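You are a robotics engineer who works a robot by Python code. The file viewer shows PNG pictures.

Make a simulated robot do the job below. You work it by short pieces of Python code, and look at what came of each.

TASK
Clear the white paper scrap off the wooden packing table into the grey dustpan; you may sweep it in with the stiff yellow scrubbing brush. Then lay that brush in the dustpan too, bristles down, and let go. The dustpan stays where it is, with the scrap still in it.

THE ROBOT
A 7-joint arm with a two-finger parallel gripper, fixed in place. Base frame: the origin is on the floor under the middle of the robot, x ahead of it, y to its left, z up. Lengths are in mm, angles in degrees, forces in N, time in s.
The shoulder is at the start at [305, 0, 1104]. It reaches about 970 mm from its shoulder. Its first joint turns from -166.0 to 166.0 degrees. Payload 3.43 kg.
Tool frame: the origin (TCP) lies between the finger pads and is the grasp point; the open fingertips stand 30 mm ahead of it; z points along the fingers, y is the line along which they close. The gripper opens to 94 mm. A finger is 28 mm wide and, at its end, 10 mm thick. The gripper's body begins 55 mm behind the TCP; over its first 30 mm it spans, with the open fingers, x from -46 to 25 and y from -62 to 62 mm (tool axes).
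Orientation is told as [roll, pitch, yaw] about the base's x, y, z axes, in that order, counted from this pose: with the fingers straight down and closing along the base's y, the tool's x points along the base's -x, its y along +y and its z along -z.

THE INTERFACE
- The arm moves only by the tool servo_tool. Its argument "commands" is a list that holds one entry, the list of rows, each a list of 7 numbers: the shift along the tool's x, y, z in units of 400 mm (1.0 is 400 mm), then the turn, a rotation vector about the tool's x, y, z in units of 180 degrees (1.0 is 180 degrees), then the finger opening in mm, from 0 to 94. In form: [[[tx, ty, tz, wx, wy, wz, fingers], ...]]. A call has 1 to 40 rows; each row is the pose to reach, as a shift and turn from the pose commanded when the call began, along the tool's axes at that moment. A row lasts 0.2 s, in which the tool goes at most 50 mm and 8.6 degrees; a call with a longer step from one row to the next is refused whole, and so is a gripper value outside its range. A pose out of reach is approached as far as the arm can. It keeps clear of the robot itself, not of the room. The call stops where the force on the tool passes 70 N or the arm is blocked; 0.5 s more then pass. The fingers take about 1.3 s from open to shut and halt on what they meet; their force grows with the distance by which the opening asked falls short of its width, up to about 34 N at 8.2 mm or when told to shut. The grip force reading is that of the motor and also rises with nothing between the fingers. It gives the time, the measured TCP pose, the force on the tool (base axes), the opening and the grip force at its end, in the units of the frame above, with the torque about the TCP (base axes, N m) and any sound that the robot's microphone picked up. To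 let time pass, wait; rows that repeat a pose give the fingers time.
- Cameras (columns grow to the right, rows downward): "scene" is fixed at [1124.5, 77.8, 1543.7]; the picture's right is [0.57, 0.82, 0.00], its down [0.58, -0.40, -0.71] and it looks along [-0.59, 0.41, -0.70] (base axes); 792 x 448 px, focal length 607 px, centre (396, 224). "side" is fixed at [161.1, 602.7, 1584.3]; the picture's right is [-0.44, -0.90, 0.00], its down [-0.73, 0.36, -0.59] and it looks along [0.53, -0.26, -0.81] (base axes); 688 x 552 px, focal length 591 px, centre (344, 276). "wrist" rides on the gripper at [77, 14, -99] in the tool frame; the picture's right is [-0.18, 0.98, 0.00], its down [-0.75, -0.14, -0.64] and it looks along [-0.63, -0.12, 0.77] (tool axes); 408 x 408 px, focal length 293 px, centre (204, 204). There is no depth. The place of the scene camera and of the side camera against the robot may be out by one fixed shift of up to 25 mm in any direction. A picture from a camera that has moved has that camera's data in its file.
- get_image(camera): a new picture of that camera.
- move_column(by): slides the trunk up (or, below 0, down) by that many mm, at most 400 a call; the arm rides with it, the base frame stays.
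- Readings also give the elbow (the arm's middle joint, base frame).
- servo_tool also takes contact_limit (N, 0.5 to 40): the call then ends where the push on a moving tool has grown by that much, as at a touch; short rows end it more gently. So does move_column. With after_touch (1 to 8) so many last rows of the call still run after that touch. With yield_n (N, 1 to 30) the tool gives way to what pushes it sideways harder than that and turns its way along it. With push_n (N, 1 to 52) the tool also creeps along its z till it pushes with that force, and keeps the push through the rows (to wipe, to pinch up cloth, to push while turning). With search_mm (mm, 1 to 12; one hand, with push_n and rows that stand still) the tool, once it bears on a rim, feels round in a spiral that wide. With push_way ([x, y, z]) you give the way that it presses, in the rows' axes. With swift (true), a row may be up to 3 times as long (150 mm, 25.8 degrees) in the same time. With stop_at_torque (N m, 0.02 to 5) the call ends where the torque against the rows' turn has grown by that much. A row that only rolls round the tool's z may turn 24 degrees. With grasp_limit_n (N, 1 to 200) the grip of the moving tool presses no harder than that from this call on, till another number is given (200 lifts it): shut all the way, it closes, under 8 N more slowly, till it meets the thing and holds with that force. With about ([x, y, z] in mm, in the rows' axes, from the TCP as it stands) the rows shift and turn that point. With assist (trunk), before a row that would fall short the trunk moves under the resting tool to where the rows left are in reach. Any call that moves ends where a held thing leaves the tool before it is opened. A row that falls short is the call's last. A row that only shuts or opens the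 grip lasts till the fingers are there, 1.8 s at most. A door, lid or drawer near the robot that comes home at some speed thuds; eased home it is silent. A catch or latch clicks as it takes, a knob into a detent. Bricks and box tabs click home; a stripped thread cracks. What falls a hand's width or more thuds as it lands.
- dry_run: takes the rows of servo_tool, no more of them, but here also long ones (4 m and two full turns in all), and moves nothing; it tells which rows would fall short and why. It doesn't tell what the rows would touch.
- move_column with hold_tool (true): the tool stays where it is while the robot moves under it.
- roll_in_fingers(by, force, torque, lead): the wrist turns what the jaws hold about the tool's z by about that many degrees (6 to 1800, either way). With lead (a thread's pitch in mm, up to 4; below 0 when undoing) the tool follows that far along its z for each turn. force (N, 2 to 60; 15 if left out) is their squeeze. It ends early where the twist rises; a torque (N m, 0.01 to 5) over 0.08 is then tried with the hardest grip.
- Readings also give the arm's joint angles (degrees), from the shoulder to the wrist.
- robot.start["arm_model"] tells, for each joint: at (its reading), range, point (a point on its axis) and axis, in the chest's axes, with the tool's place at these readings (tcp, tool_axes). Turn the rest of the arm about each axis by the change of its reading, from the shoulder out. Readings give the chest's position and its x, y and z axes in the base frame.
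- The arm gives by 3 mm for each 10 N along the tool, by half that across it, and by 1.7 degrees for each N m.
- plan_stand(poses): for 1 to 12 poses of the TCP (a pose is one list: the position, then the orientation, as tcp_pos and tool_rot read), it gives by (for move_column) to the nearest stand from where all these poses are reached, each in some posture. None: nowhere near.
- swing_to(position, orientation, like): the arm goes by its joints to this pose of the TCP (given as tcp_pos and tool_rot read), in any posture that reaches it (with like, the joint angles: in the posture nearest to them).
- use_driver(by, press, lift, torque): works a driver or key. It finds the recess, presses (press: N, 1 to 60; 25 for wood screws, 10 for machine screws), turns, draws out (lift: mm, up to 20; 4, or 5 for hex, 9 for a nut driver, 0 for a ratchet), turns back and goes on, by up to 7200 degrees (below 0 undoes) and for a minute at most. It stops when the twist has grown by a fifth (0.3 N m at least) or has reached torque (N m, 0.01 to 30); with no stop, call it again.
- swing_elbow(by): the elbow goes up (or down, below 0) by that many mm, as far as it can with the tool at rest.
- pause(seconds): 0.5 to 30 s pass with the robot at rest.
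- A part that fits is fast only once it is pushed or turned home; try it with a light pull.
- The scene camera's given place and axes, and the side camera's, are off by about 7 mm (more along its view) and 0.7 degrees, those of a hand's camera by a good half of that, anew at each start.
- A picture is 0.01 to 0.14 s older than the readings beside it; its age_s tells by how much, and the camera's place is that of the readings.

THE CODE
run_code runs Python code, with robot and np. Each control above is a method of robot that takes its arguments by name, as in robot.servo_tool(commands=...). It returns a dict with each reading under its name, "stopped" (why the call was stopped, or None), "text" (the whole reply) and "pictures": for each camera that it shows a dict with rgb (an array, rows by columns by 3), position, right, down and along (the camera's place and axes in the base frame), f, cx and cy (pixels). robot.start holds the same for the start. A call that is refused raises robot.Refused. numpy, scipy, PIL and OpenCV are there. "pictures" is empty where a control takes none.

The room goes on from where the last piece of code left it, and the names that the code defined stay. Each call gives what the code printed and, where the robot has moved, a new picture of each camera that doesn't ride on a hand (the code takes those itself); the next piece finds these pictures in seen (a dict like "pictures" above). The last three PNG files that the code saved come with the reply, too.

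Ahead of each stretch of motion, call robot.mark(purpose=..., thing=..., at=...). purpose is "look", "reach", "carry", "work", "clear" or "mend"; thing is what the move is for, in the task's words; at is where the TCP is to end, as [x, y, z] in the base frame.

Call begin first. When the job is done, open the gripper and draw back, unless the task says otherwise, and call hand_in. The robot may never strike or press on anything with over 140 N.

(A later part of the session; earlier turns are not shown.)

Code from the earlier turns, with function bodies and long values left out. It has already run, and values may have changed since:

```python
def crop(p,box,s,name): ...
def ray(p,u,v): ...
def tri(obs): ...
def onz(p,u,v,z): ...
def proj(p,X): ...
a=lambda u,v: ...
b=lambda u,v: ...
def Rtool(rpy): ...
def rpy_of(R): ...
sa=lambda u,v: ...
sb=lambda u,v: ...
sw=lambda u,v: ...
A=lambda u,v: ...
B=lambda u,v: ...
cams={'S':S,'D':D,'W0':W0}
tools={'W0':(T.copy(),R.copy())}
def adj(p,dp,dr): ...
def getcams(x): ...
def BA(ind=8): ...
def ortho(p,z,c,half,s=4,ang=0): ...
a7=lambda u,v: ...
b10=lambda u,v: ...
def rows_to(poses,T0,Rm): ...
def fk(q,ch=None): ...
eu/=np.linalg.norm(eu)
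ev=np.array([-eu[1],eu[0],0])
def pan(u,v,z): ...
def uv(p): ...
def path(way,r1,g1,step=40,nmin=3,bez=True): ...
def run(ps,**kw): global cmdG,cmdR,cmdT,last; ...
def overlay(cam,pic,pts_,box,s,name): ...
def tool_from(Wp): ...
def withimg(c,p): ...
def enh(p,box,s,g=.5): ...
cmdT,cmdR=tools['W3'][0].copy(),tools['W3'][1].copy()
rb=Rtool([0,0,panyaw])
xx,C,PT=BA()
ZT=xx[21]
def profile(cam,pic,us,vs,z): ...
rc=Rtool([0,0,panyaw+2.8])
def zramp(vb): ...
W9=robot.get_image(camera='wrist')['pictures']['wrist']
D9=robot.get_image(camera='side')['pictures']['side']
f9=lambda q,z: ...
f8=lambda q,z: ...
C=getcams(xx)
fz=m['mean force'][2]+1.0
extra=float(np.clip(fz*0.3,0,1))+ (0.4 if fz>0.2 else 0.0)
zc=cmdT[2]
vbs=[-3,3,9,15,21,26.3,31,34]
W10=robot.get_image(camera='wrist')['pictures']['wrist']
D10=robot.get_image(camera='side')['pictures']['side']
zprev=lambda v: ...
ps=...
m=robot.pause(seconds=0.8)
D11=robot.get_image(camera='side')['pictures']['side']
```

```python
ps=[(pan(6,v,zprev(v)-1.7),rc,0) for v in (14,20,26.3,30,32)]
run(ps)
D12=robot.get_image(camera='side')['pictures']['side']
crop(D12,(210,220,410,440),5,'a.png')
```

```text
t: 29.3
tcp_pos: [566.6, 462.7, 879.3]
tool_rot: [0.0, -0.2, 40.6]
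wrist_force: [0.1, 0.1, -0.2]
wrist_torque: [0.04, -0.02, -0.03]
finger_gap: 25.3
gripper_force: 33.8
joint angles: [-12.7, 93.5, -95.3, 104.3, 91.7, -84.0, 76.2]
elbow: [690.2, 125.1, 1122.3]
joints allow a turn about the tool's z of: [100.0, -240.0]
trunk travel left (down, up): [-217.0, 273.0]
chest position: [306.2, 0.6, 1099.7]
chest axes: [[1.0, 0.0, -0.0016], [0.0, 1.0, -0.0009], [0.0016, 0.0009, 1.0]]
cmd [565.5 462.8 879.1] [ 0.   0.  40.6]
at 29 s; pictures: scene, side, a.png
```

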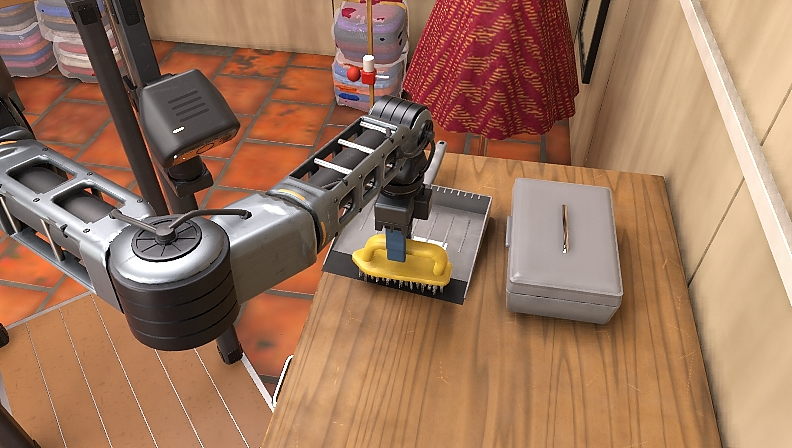

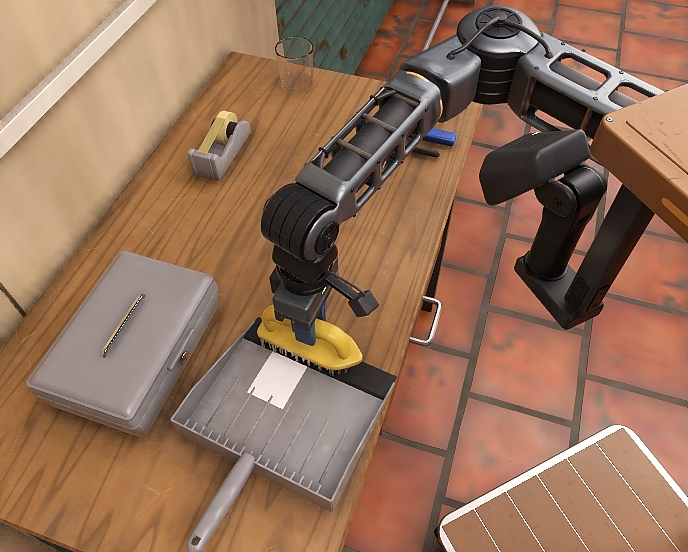

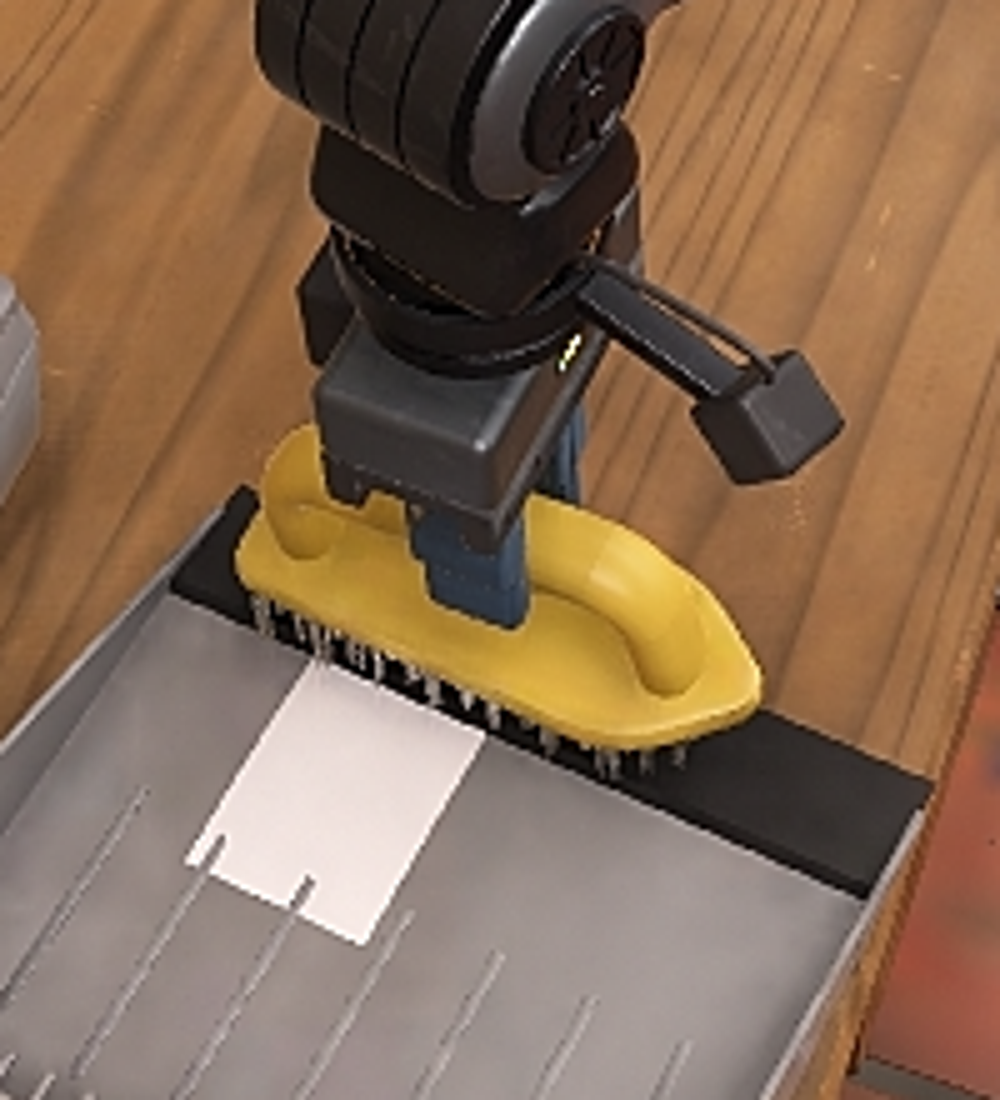

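```python
end=pan(-3,168,876.5)
ps=path([pan(6,36,893),pan(-2,160,893),end],rb,0,step=28)
d=robot.dry_run(commands=[rows_to(ps+[(end-[0,0,5],rb,0),(end+[0,0,70],rb,0)],cmdT,cmdR)]);print(d['text'])
if 'every row' in d['text']:
    robot.mark(purpose='carry',thing='yellow scrubbing brush',at=[float(v) for v in pan(-3,168,873.5)])
    run(ps)
    if last['stopped'] is None:
        run([(end-[0,0,k],rb,0) for k in (1,2,2.8,3.5,4.2)],contact_limit=2.5)
        m=robot.pause(seconds=0.5);print(m['mean force'])
W13=robot.get_image(camera='wrist')['pictures']['wrist']
crop(W13,(0,0,408,408),2,'w.png')
D13=robot.get_image(camera='side')['pictures']['side']
crop(D13,(160,290,410,520),4,'a.png')
```

```text
every row is in reach
t: 32.4
tcp_pos: [475.4, 563.6, 875.2]
tool_rot: [-0.2, -0.4, 38.2]
wrist_force: [-0.3, 0.4, -0.8]
wrist_torque: [-0.02, 0.02, 0.0]
finger_gap: 25.3
gripper_force: 34.1
joint angles: [-31.3, 79.5, -81.1, 91.7, 79.1, -99.1, 83.1]
elbow: [623.8, 238.4, 1034.5]
joints allow a turn about the tool's z of: [90.0, -30.0]
trunk travel left (down, up): [-217.0, 273.0]
chest position: [306.1, 0.9, 1099.7]
chest axes: [[1.0, 0.0001, -0.0015], [-0.0001, 1.0, -0.0012], [0.0015, 0.0012, 1.0]]
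cmd [475.  564.7 876.5] [ 0.   0.  37.8]
t: 33.4
tcp_pos: [476.1, 563.9, 875.7]
tool_rot: [-0.1, -0.3, 38.2]
wrist_force: [-0.4, -0.1, -0.3]
wrist_torque: [-0.05, 0.05, -0.02]
finger_gap: 25.3
gripper_force: 34.5
joint angles: [-31.3, 79.4, -81.1, 91.6, 79.2, -99.1, 83.0]
elbow: [625.1, 237.7, 1033.7]
joints allow a turn about the tool's z of: [90.0, -30.0]
trunk travel left (down, up): [-216.0, 274.0]
chest position: [306.1, 0.9, 1099.7]
chest axes: [[1.0, 0.0, -0.0014], [0.0, 1.0, -0.0012], [0.0014, 0.0012, 1.0]]
stopped in row 2: the force on the tool changed by as much as was asked; the commanded pose now lies on the row's line, as far along as the tool got
cmd [476.1 563.9 875.7] [ 0.   0.  37.8]
[0.06, -0.32, -0.56]
at 34 s; pictures: scene, side, w.png, a.png
```

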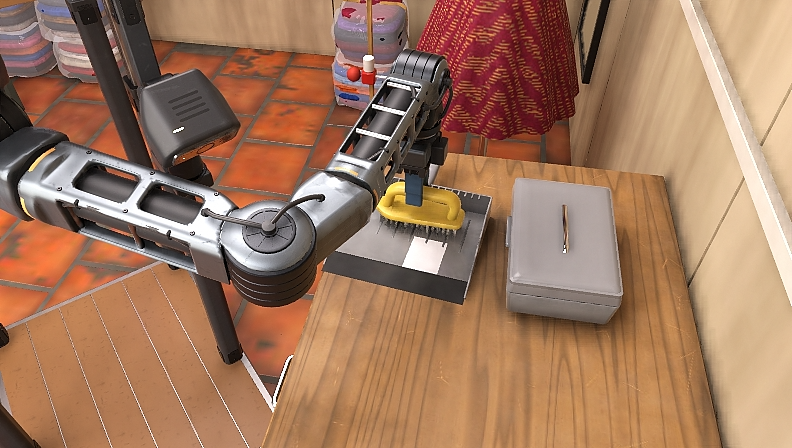

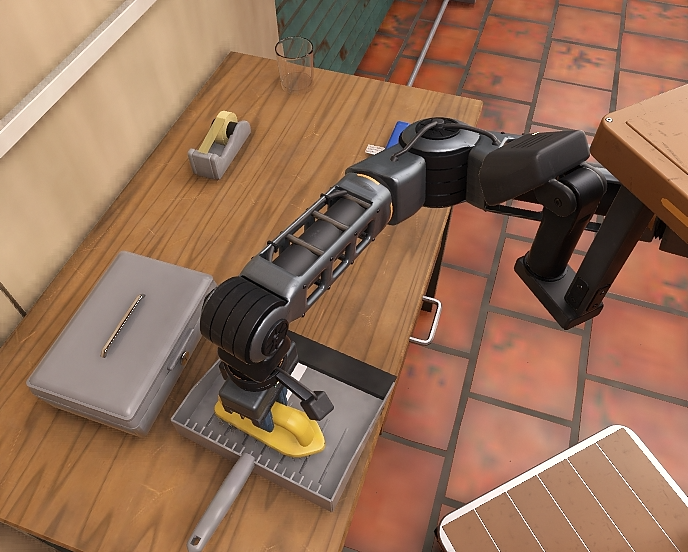

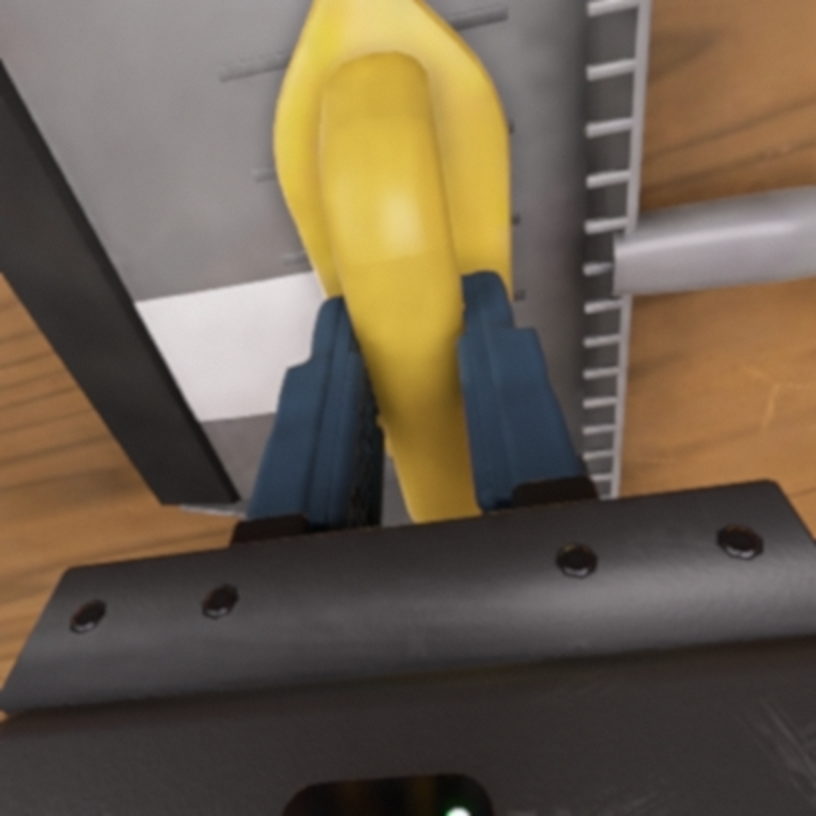

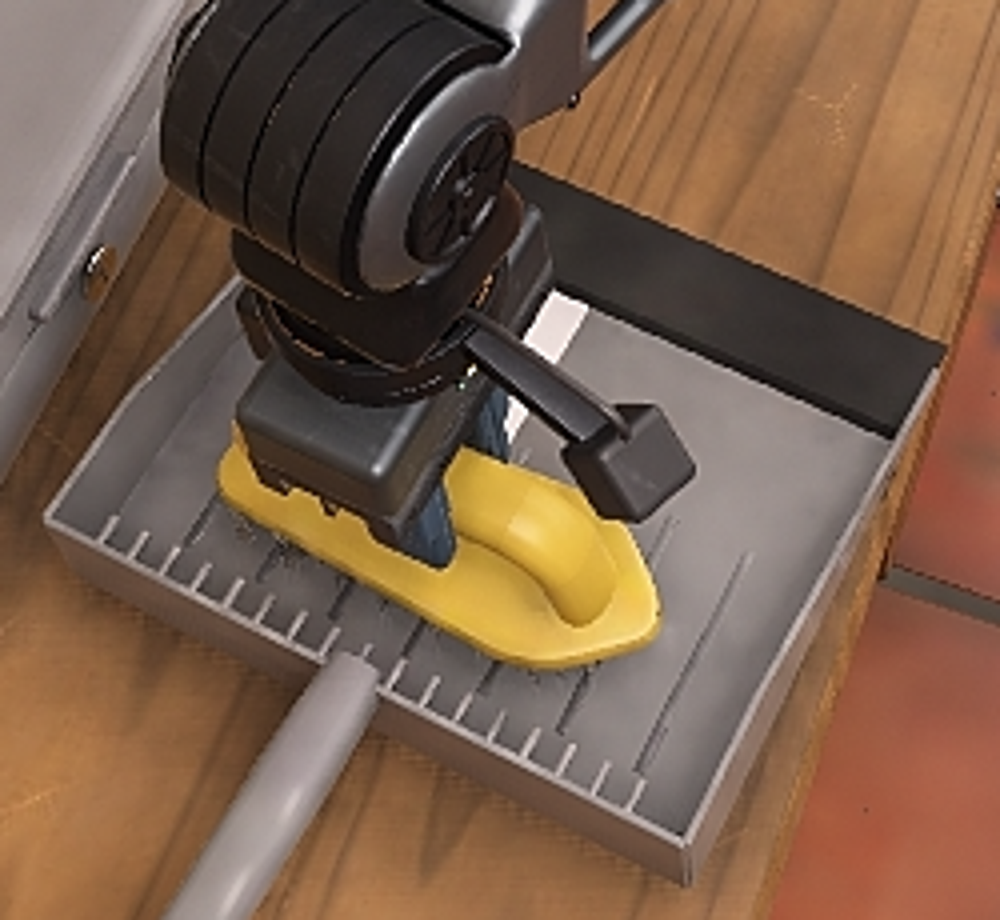

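```python
p=cmdT-[0,0,1.0];top=p+np.array([0,0,100.])-ev*15
ps=[(p,rb,0),(p,rb,56),(p+[0,0,8],rb,56),(p+[0,0,30],rb,56),(p+[0,0,60]-ev*3,rb,56),(p+[0,0,86]-ev*10,rb,56),(top,rb,56)]
d=robot.dry_run(commands=[rows_to(ps,cmdT,cmdR)]);print(d['text'])
if 'every row' in d['text']:
    robot.mark(purpose='clear',thing='yellow scrubbing brush',at=[float(v) for v in top])
    run(ps)
W14=robot.get_image(camera='wrist')['pictures']['wrist']
crop(W14,(0,0,408,408),2,'w.png')
D14=robot.get_image(camera='side')['pictures']['side']
crop(D14,(160,290,410,520),4,'a.png')
S14=robot.get_image(camera='scene')['pictures']['scene']
crop(S14,(300,110,520,320),5,'b.png')
```

```text
would fall short: row 7 (row 7: the arm would meet the robot's body; short by 5.0 mm and 0.0 degrees; another posture of the arm reaches the last pose; with assist the robot looks for a place from which the rows are in reach)
at 34 s; pictures: scene, side, w.png, a.png, b.png
```

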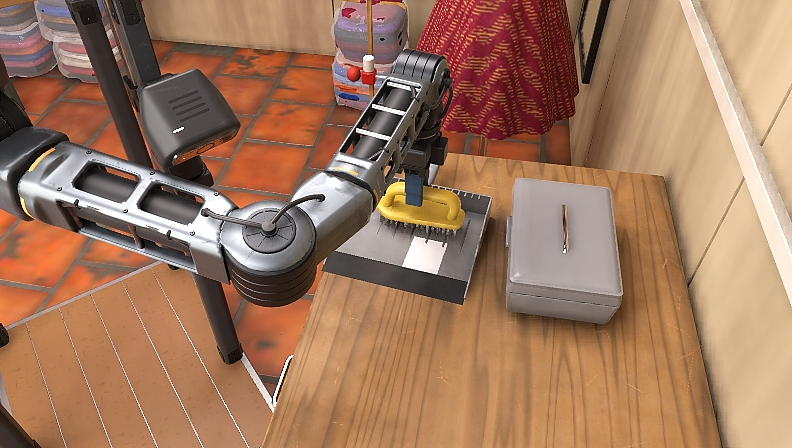

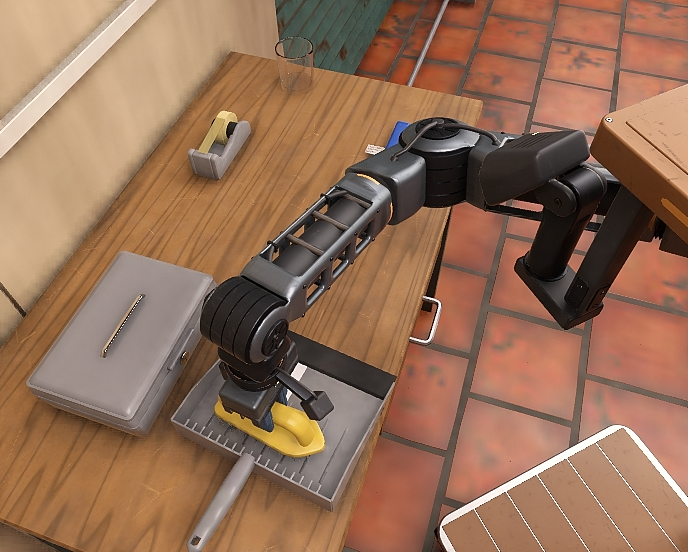

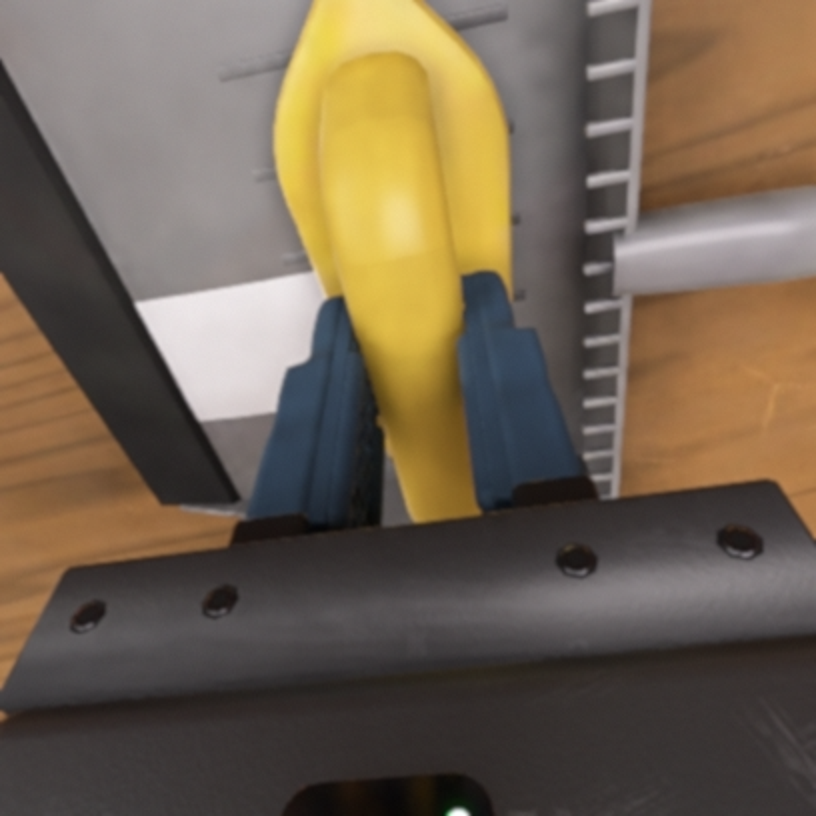

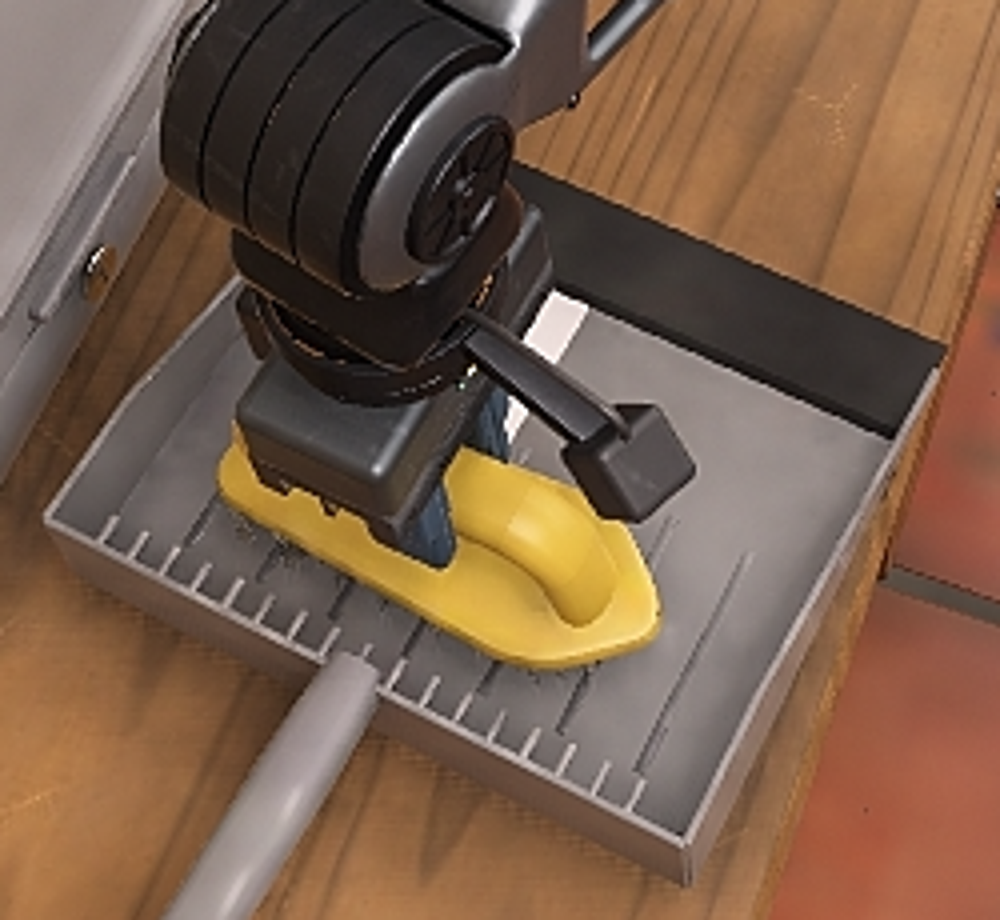

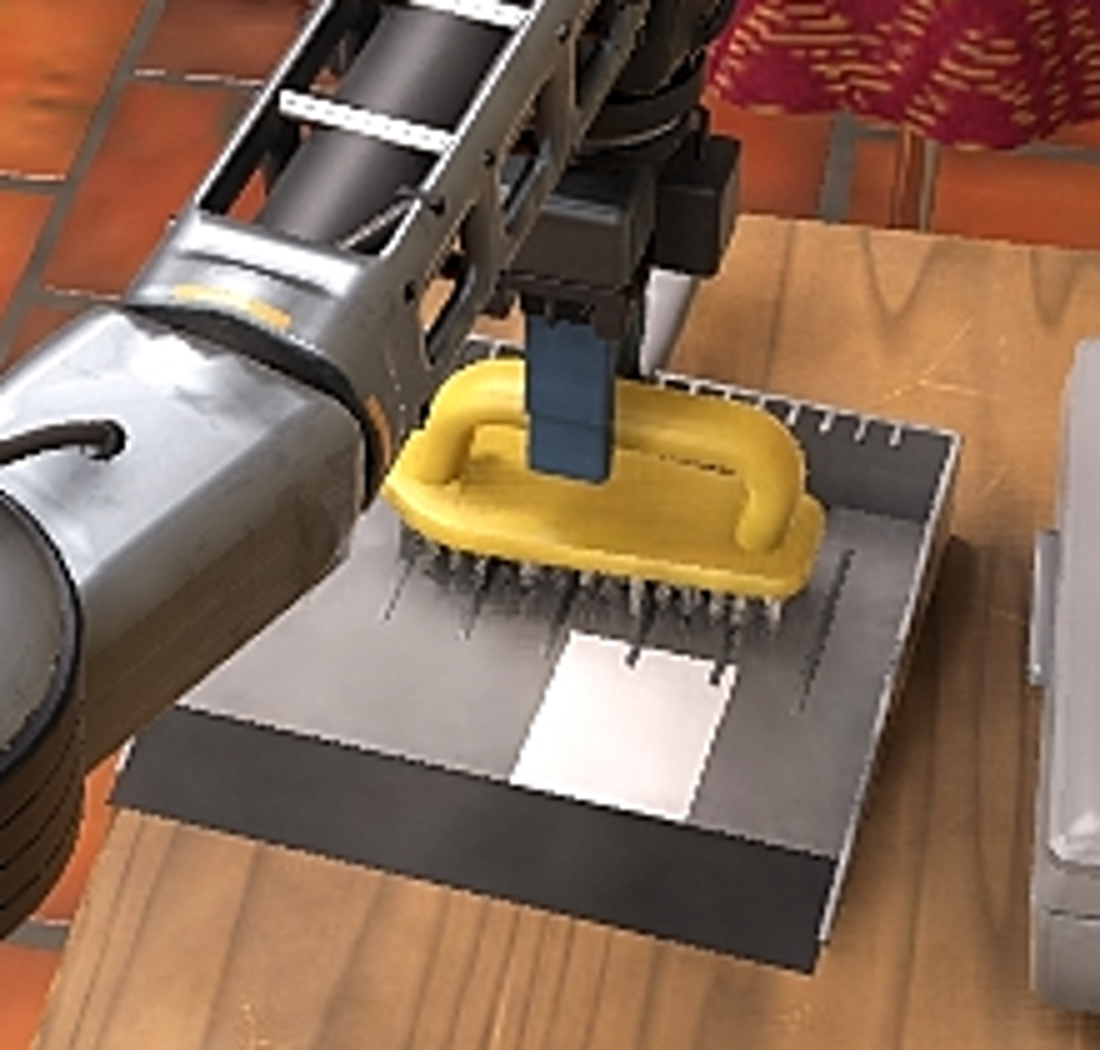

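```python
o=lambda du,dv,dz:p+eu*du+ev*dv+np.array([0,0,dz])
ps=[(p,rb,0),(p,rb,56),(o(0,0,8),rb,56),(o(0,0,28),rb,56),(o(3,-5,52),rb,60),(o(10,-22,76),rb,66),(o(20,-50,96),rb,72),(o(30,-80,110),rb,78),(o(37,-102,118),rb,84),(o(40,-110,120),rb,84)]
d=robot.dry_run(commands=[rows_to(ps,cmdT,cmdR)]);print(d['text'])
if 'every row' in d['text']:
    robot.mark(purpose='clear',thing='yellow scrubbing brush',at=[float(v) for v in ps[-1][0]])
    run(ps)
D14=robot.get_image(camera='side')['pictures']['side']
crop(D14,(160,290,410,520),4,'a.png')
S14=robot.get_image(camera='scene')['pictures']['scene']
crop(S14,(300,110,520,320),5,'b.png')
```

```text
every row is in reach
t: 37.6
tcp_pos: [572.9, 502.4, 994.6]
tool_rot: [0.2, 0.0, 38.1]
wrist_force: [-0.7, 1.5, -0.2]
wrist_torque: [0.01, -0.02, -0.01]
finger_gap: 84.6
gripper_force: 0.1
joint angles: [-18.3, 93.9, -79.4, 94.0, 94.6, -100.1, 75.0]
elbow: [676.4, 164.0, 1137.5]
joints allow a turn about the tool's z of: [100.0, -240.0]
trunk travel left (down, up): [-216.0, 274.0]
chest position: [306.2, 0.7, 1100.1]
chest axes: [[1.0, -0.0001, -0.0015], [0.0001, 1.0, -0.001], [0.0015, 0.001, 1.0]]
cmd [575.2 501.5 994.7] [ 0.   0.  37.8]
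at 38 s; pictures: scene, side, a.png, b.png
```

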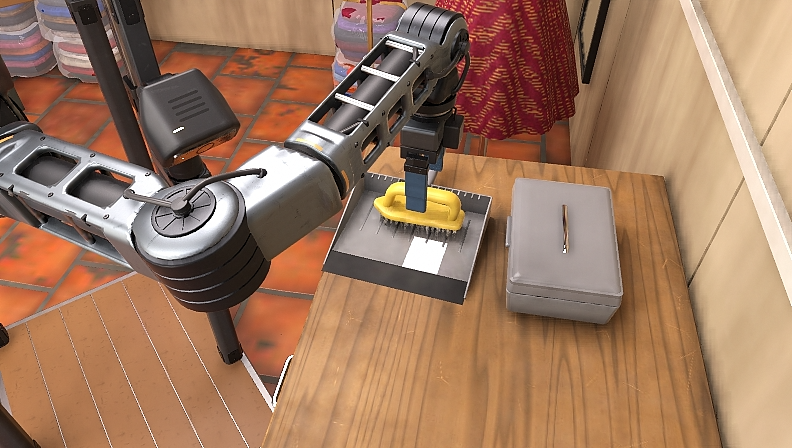

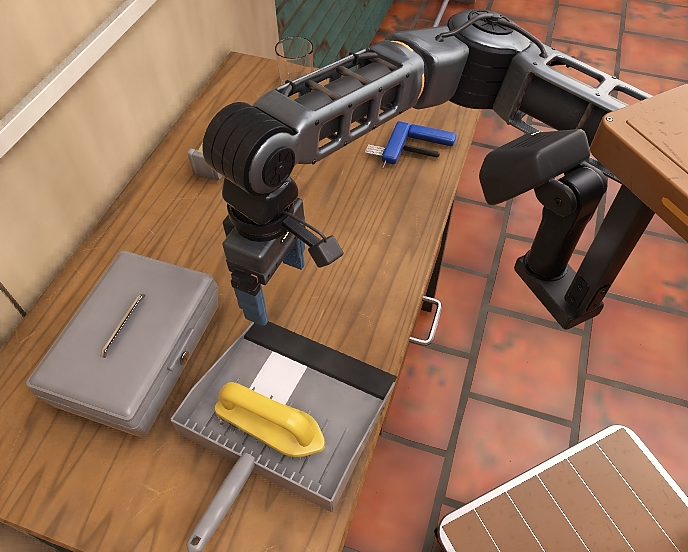

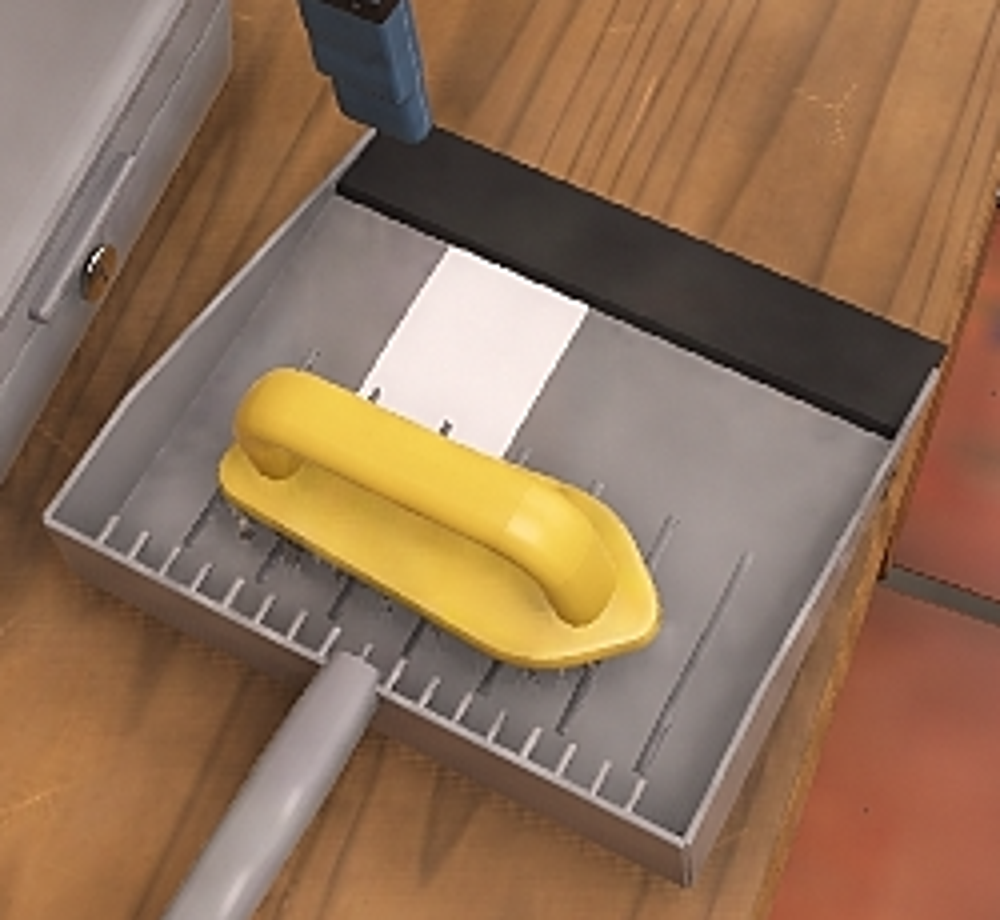

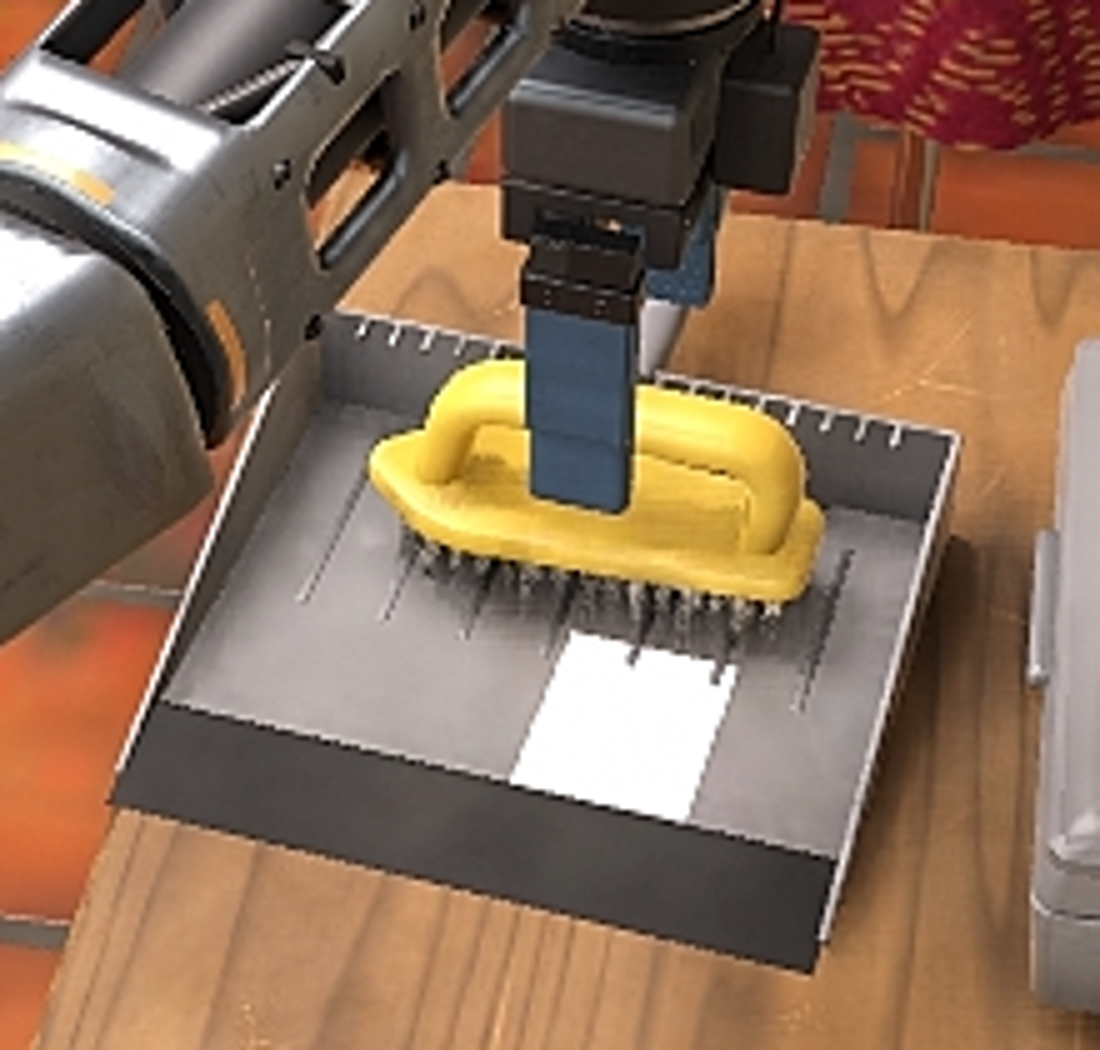

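Request:
hand_in()

```text
Handed in.
```

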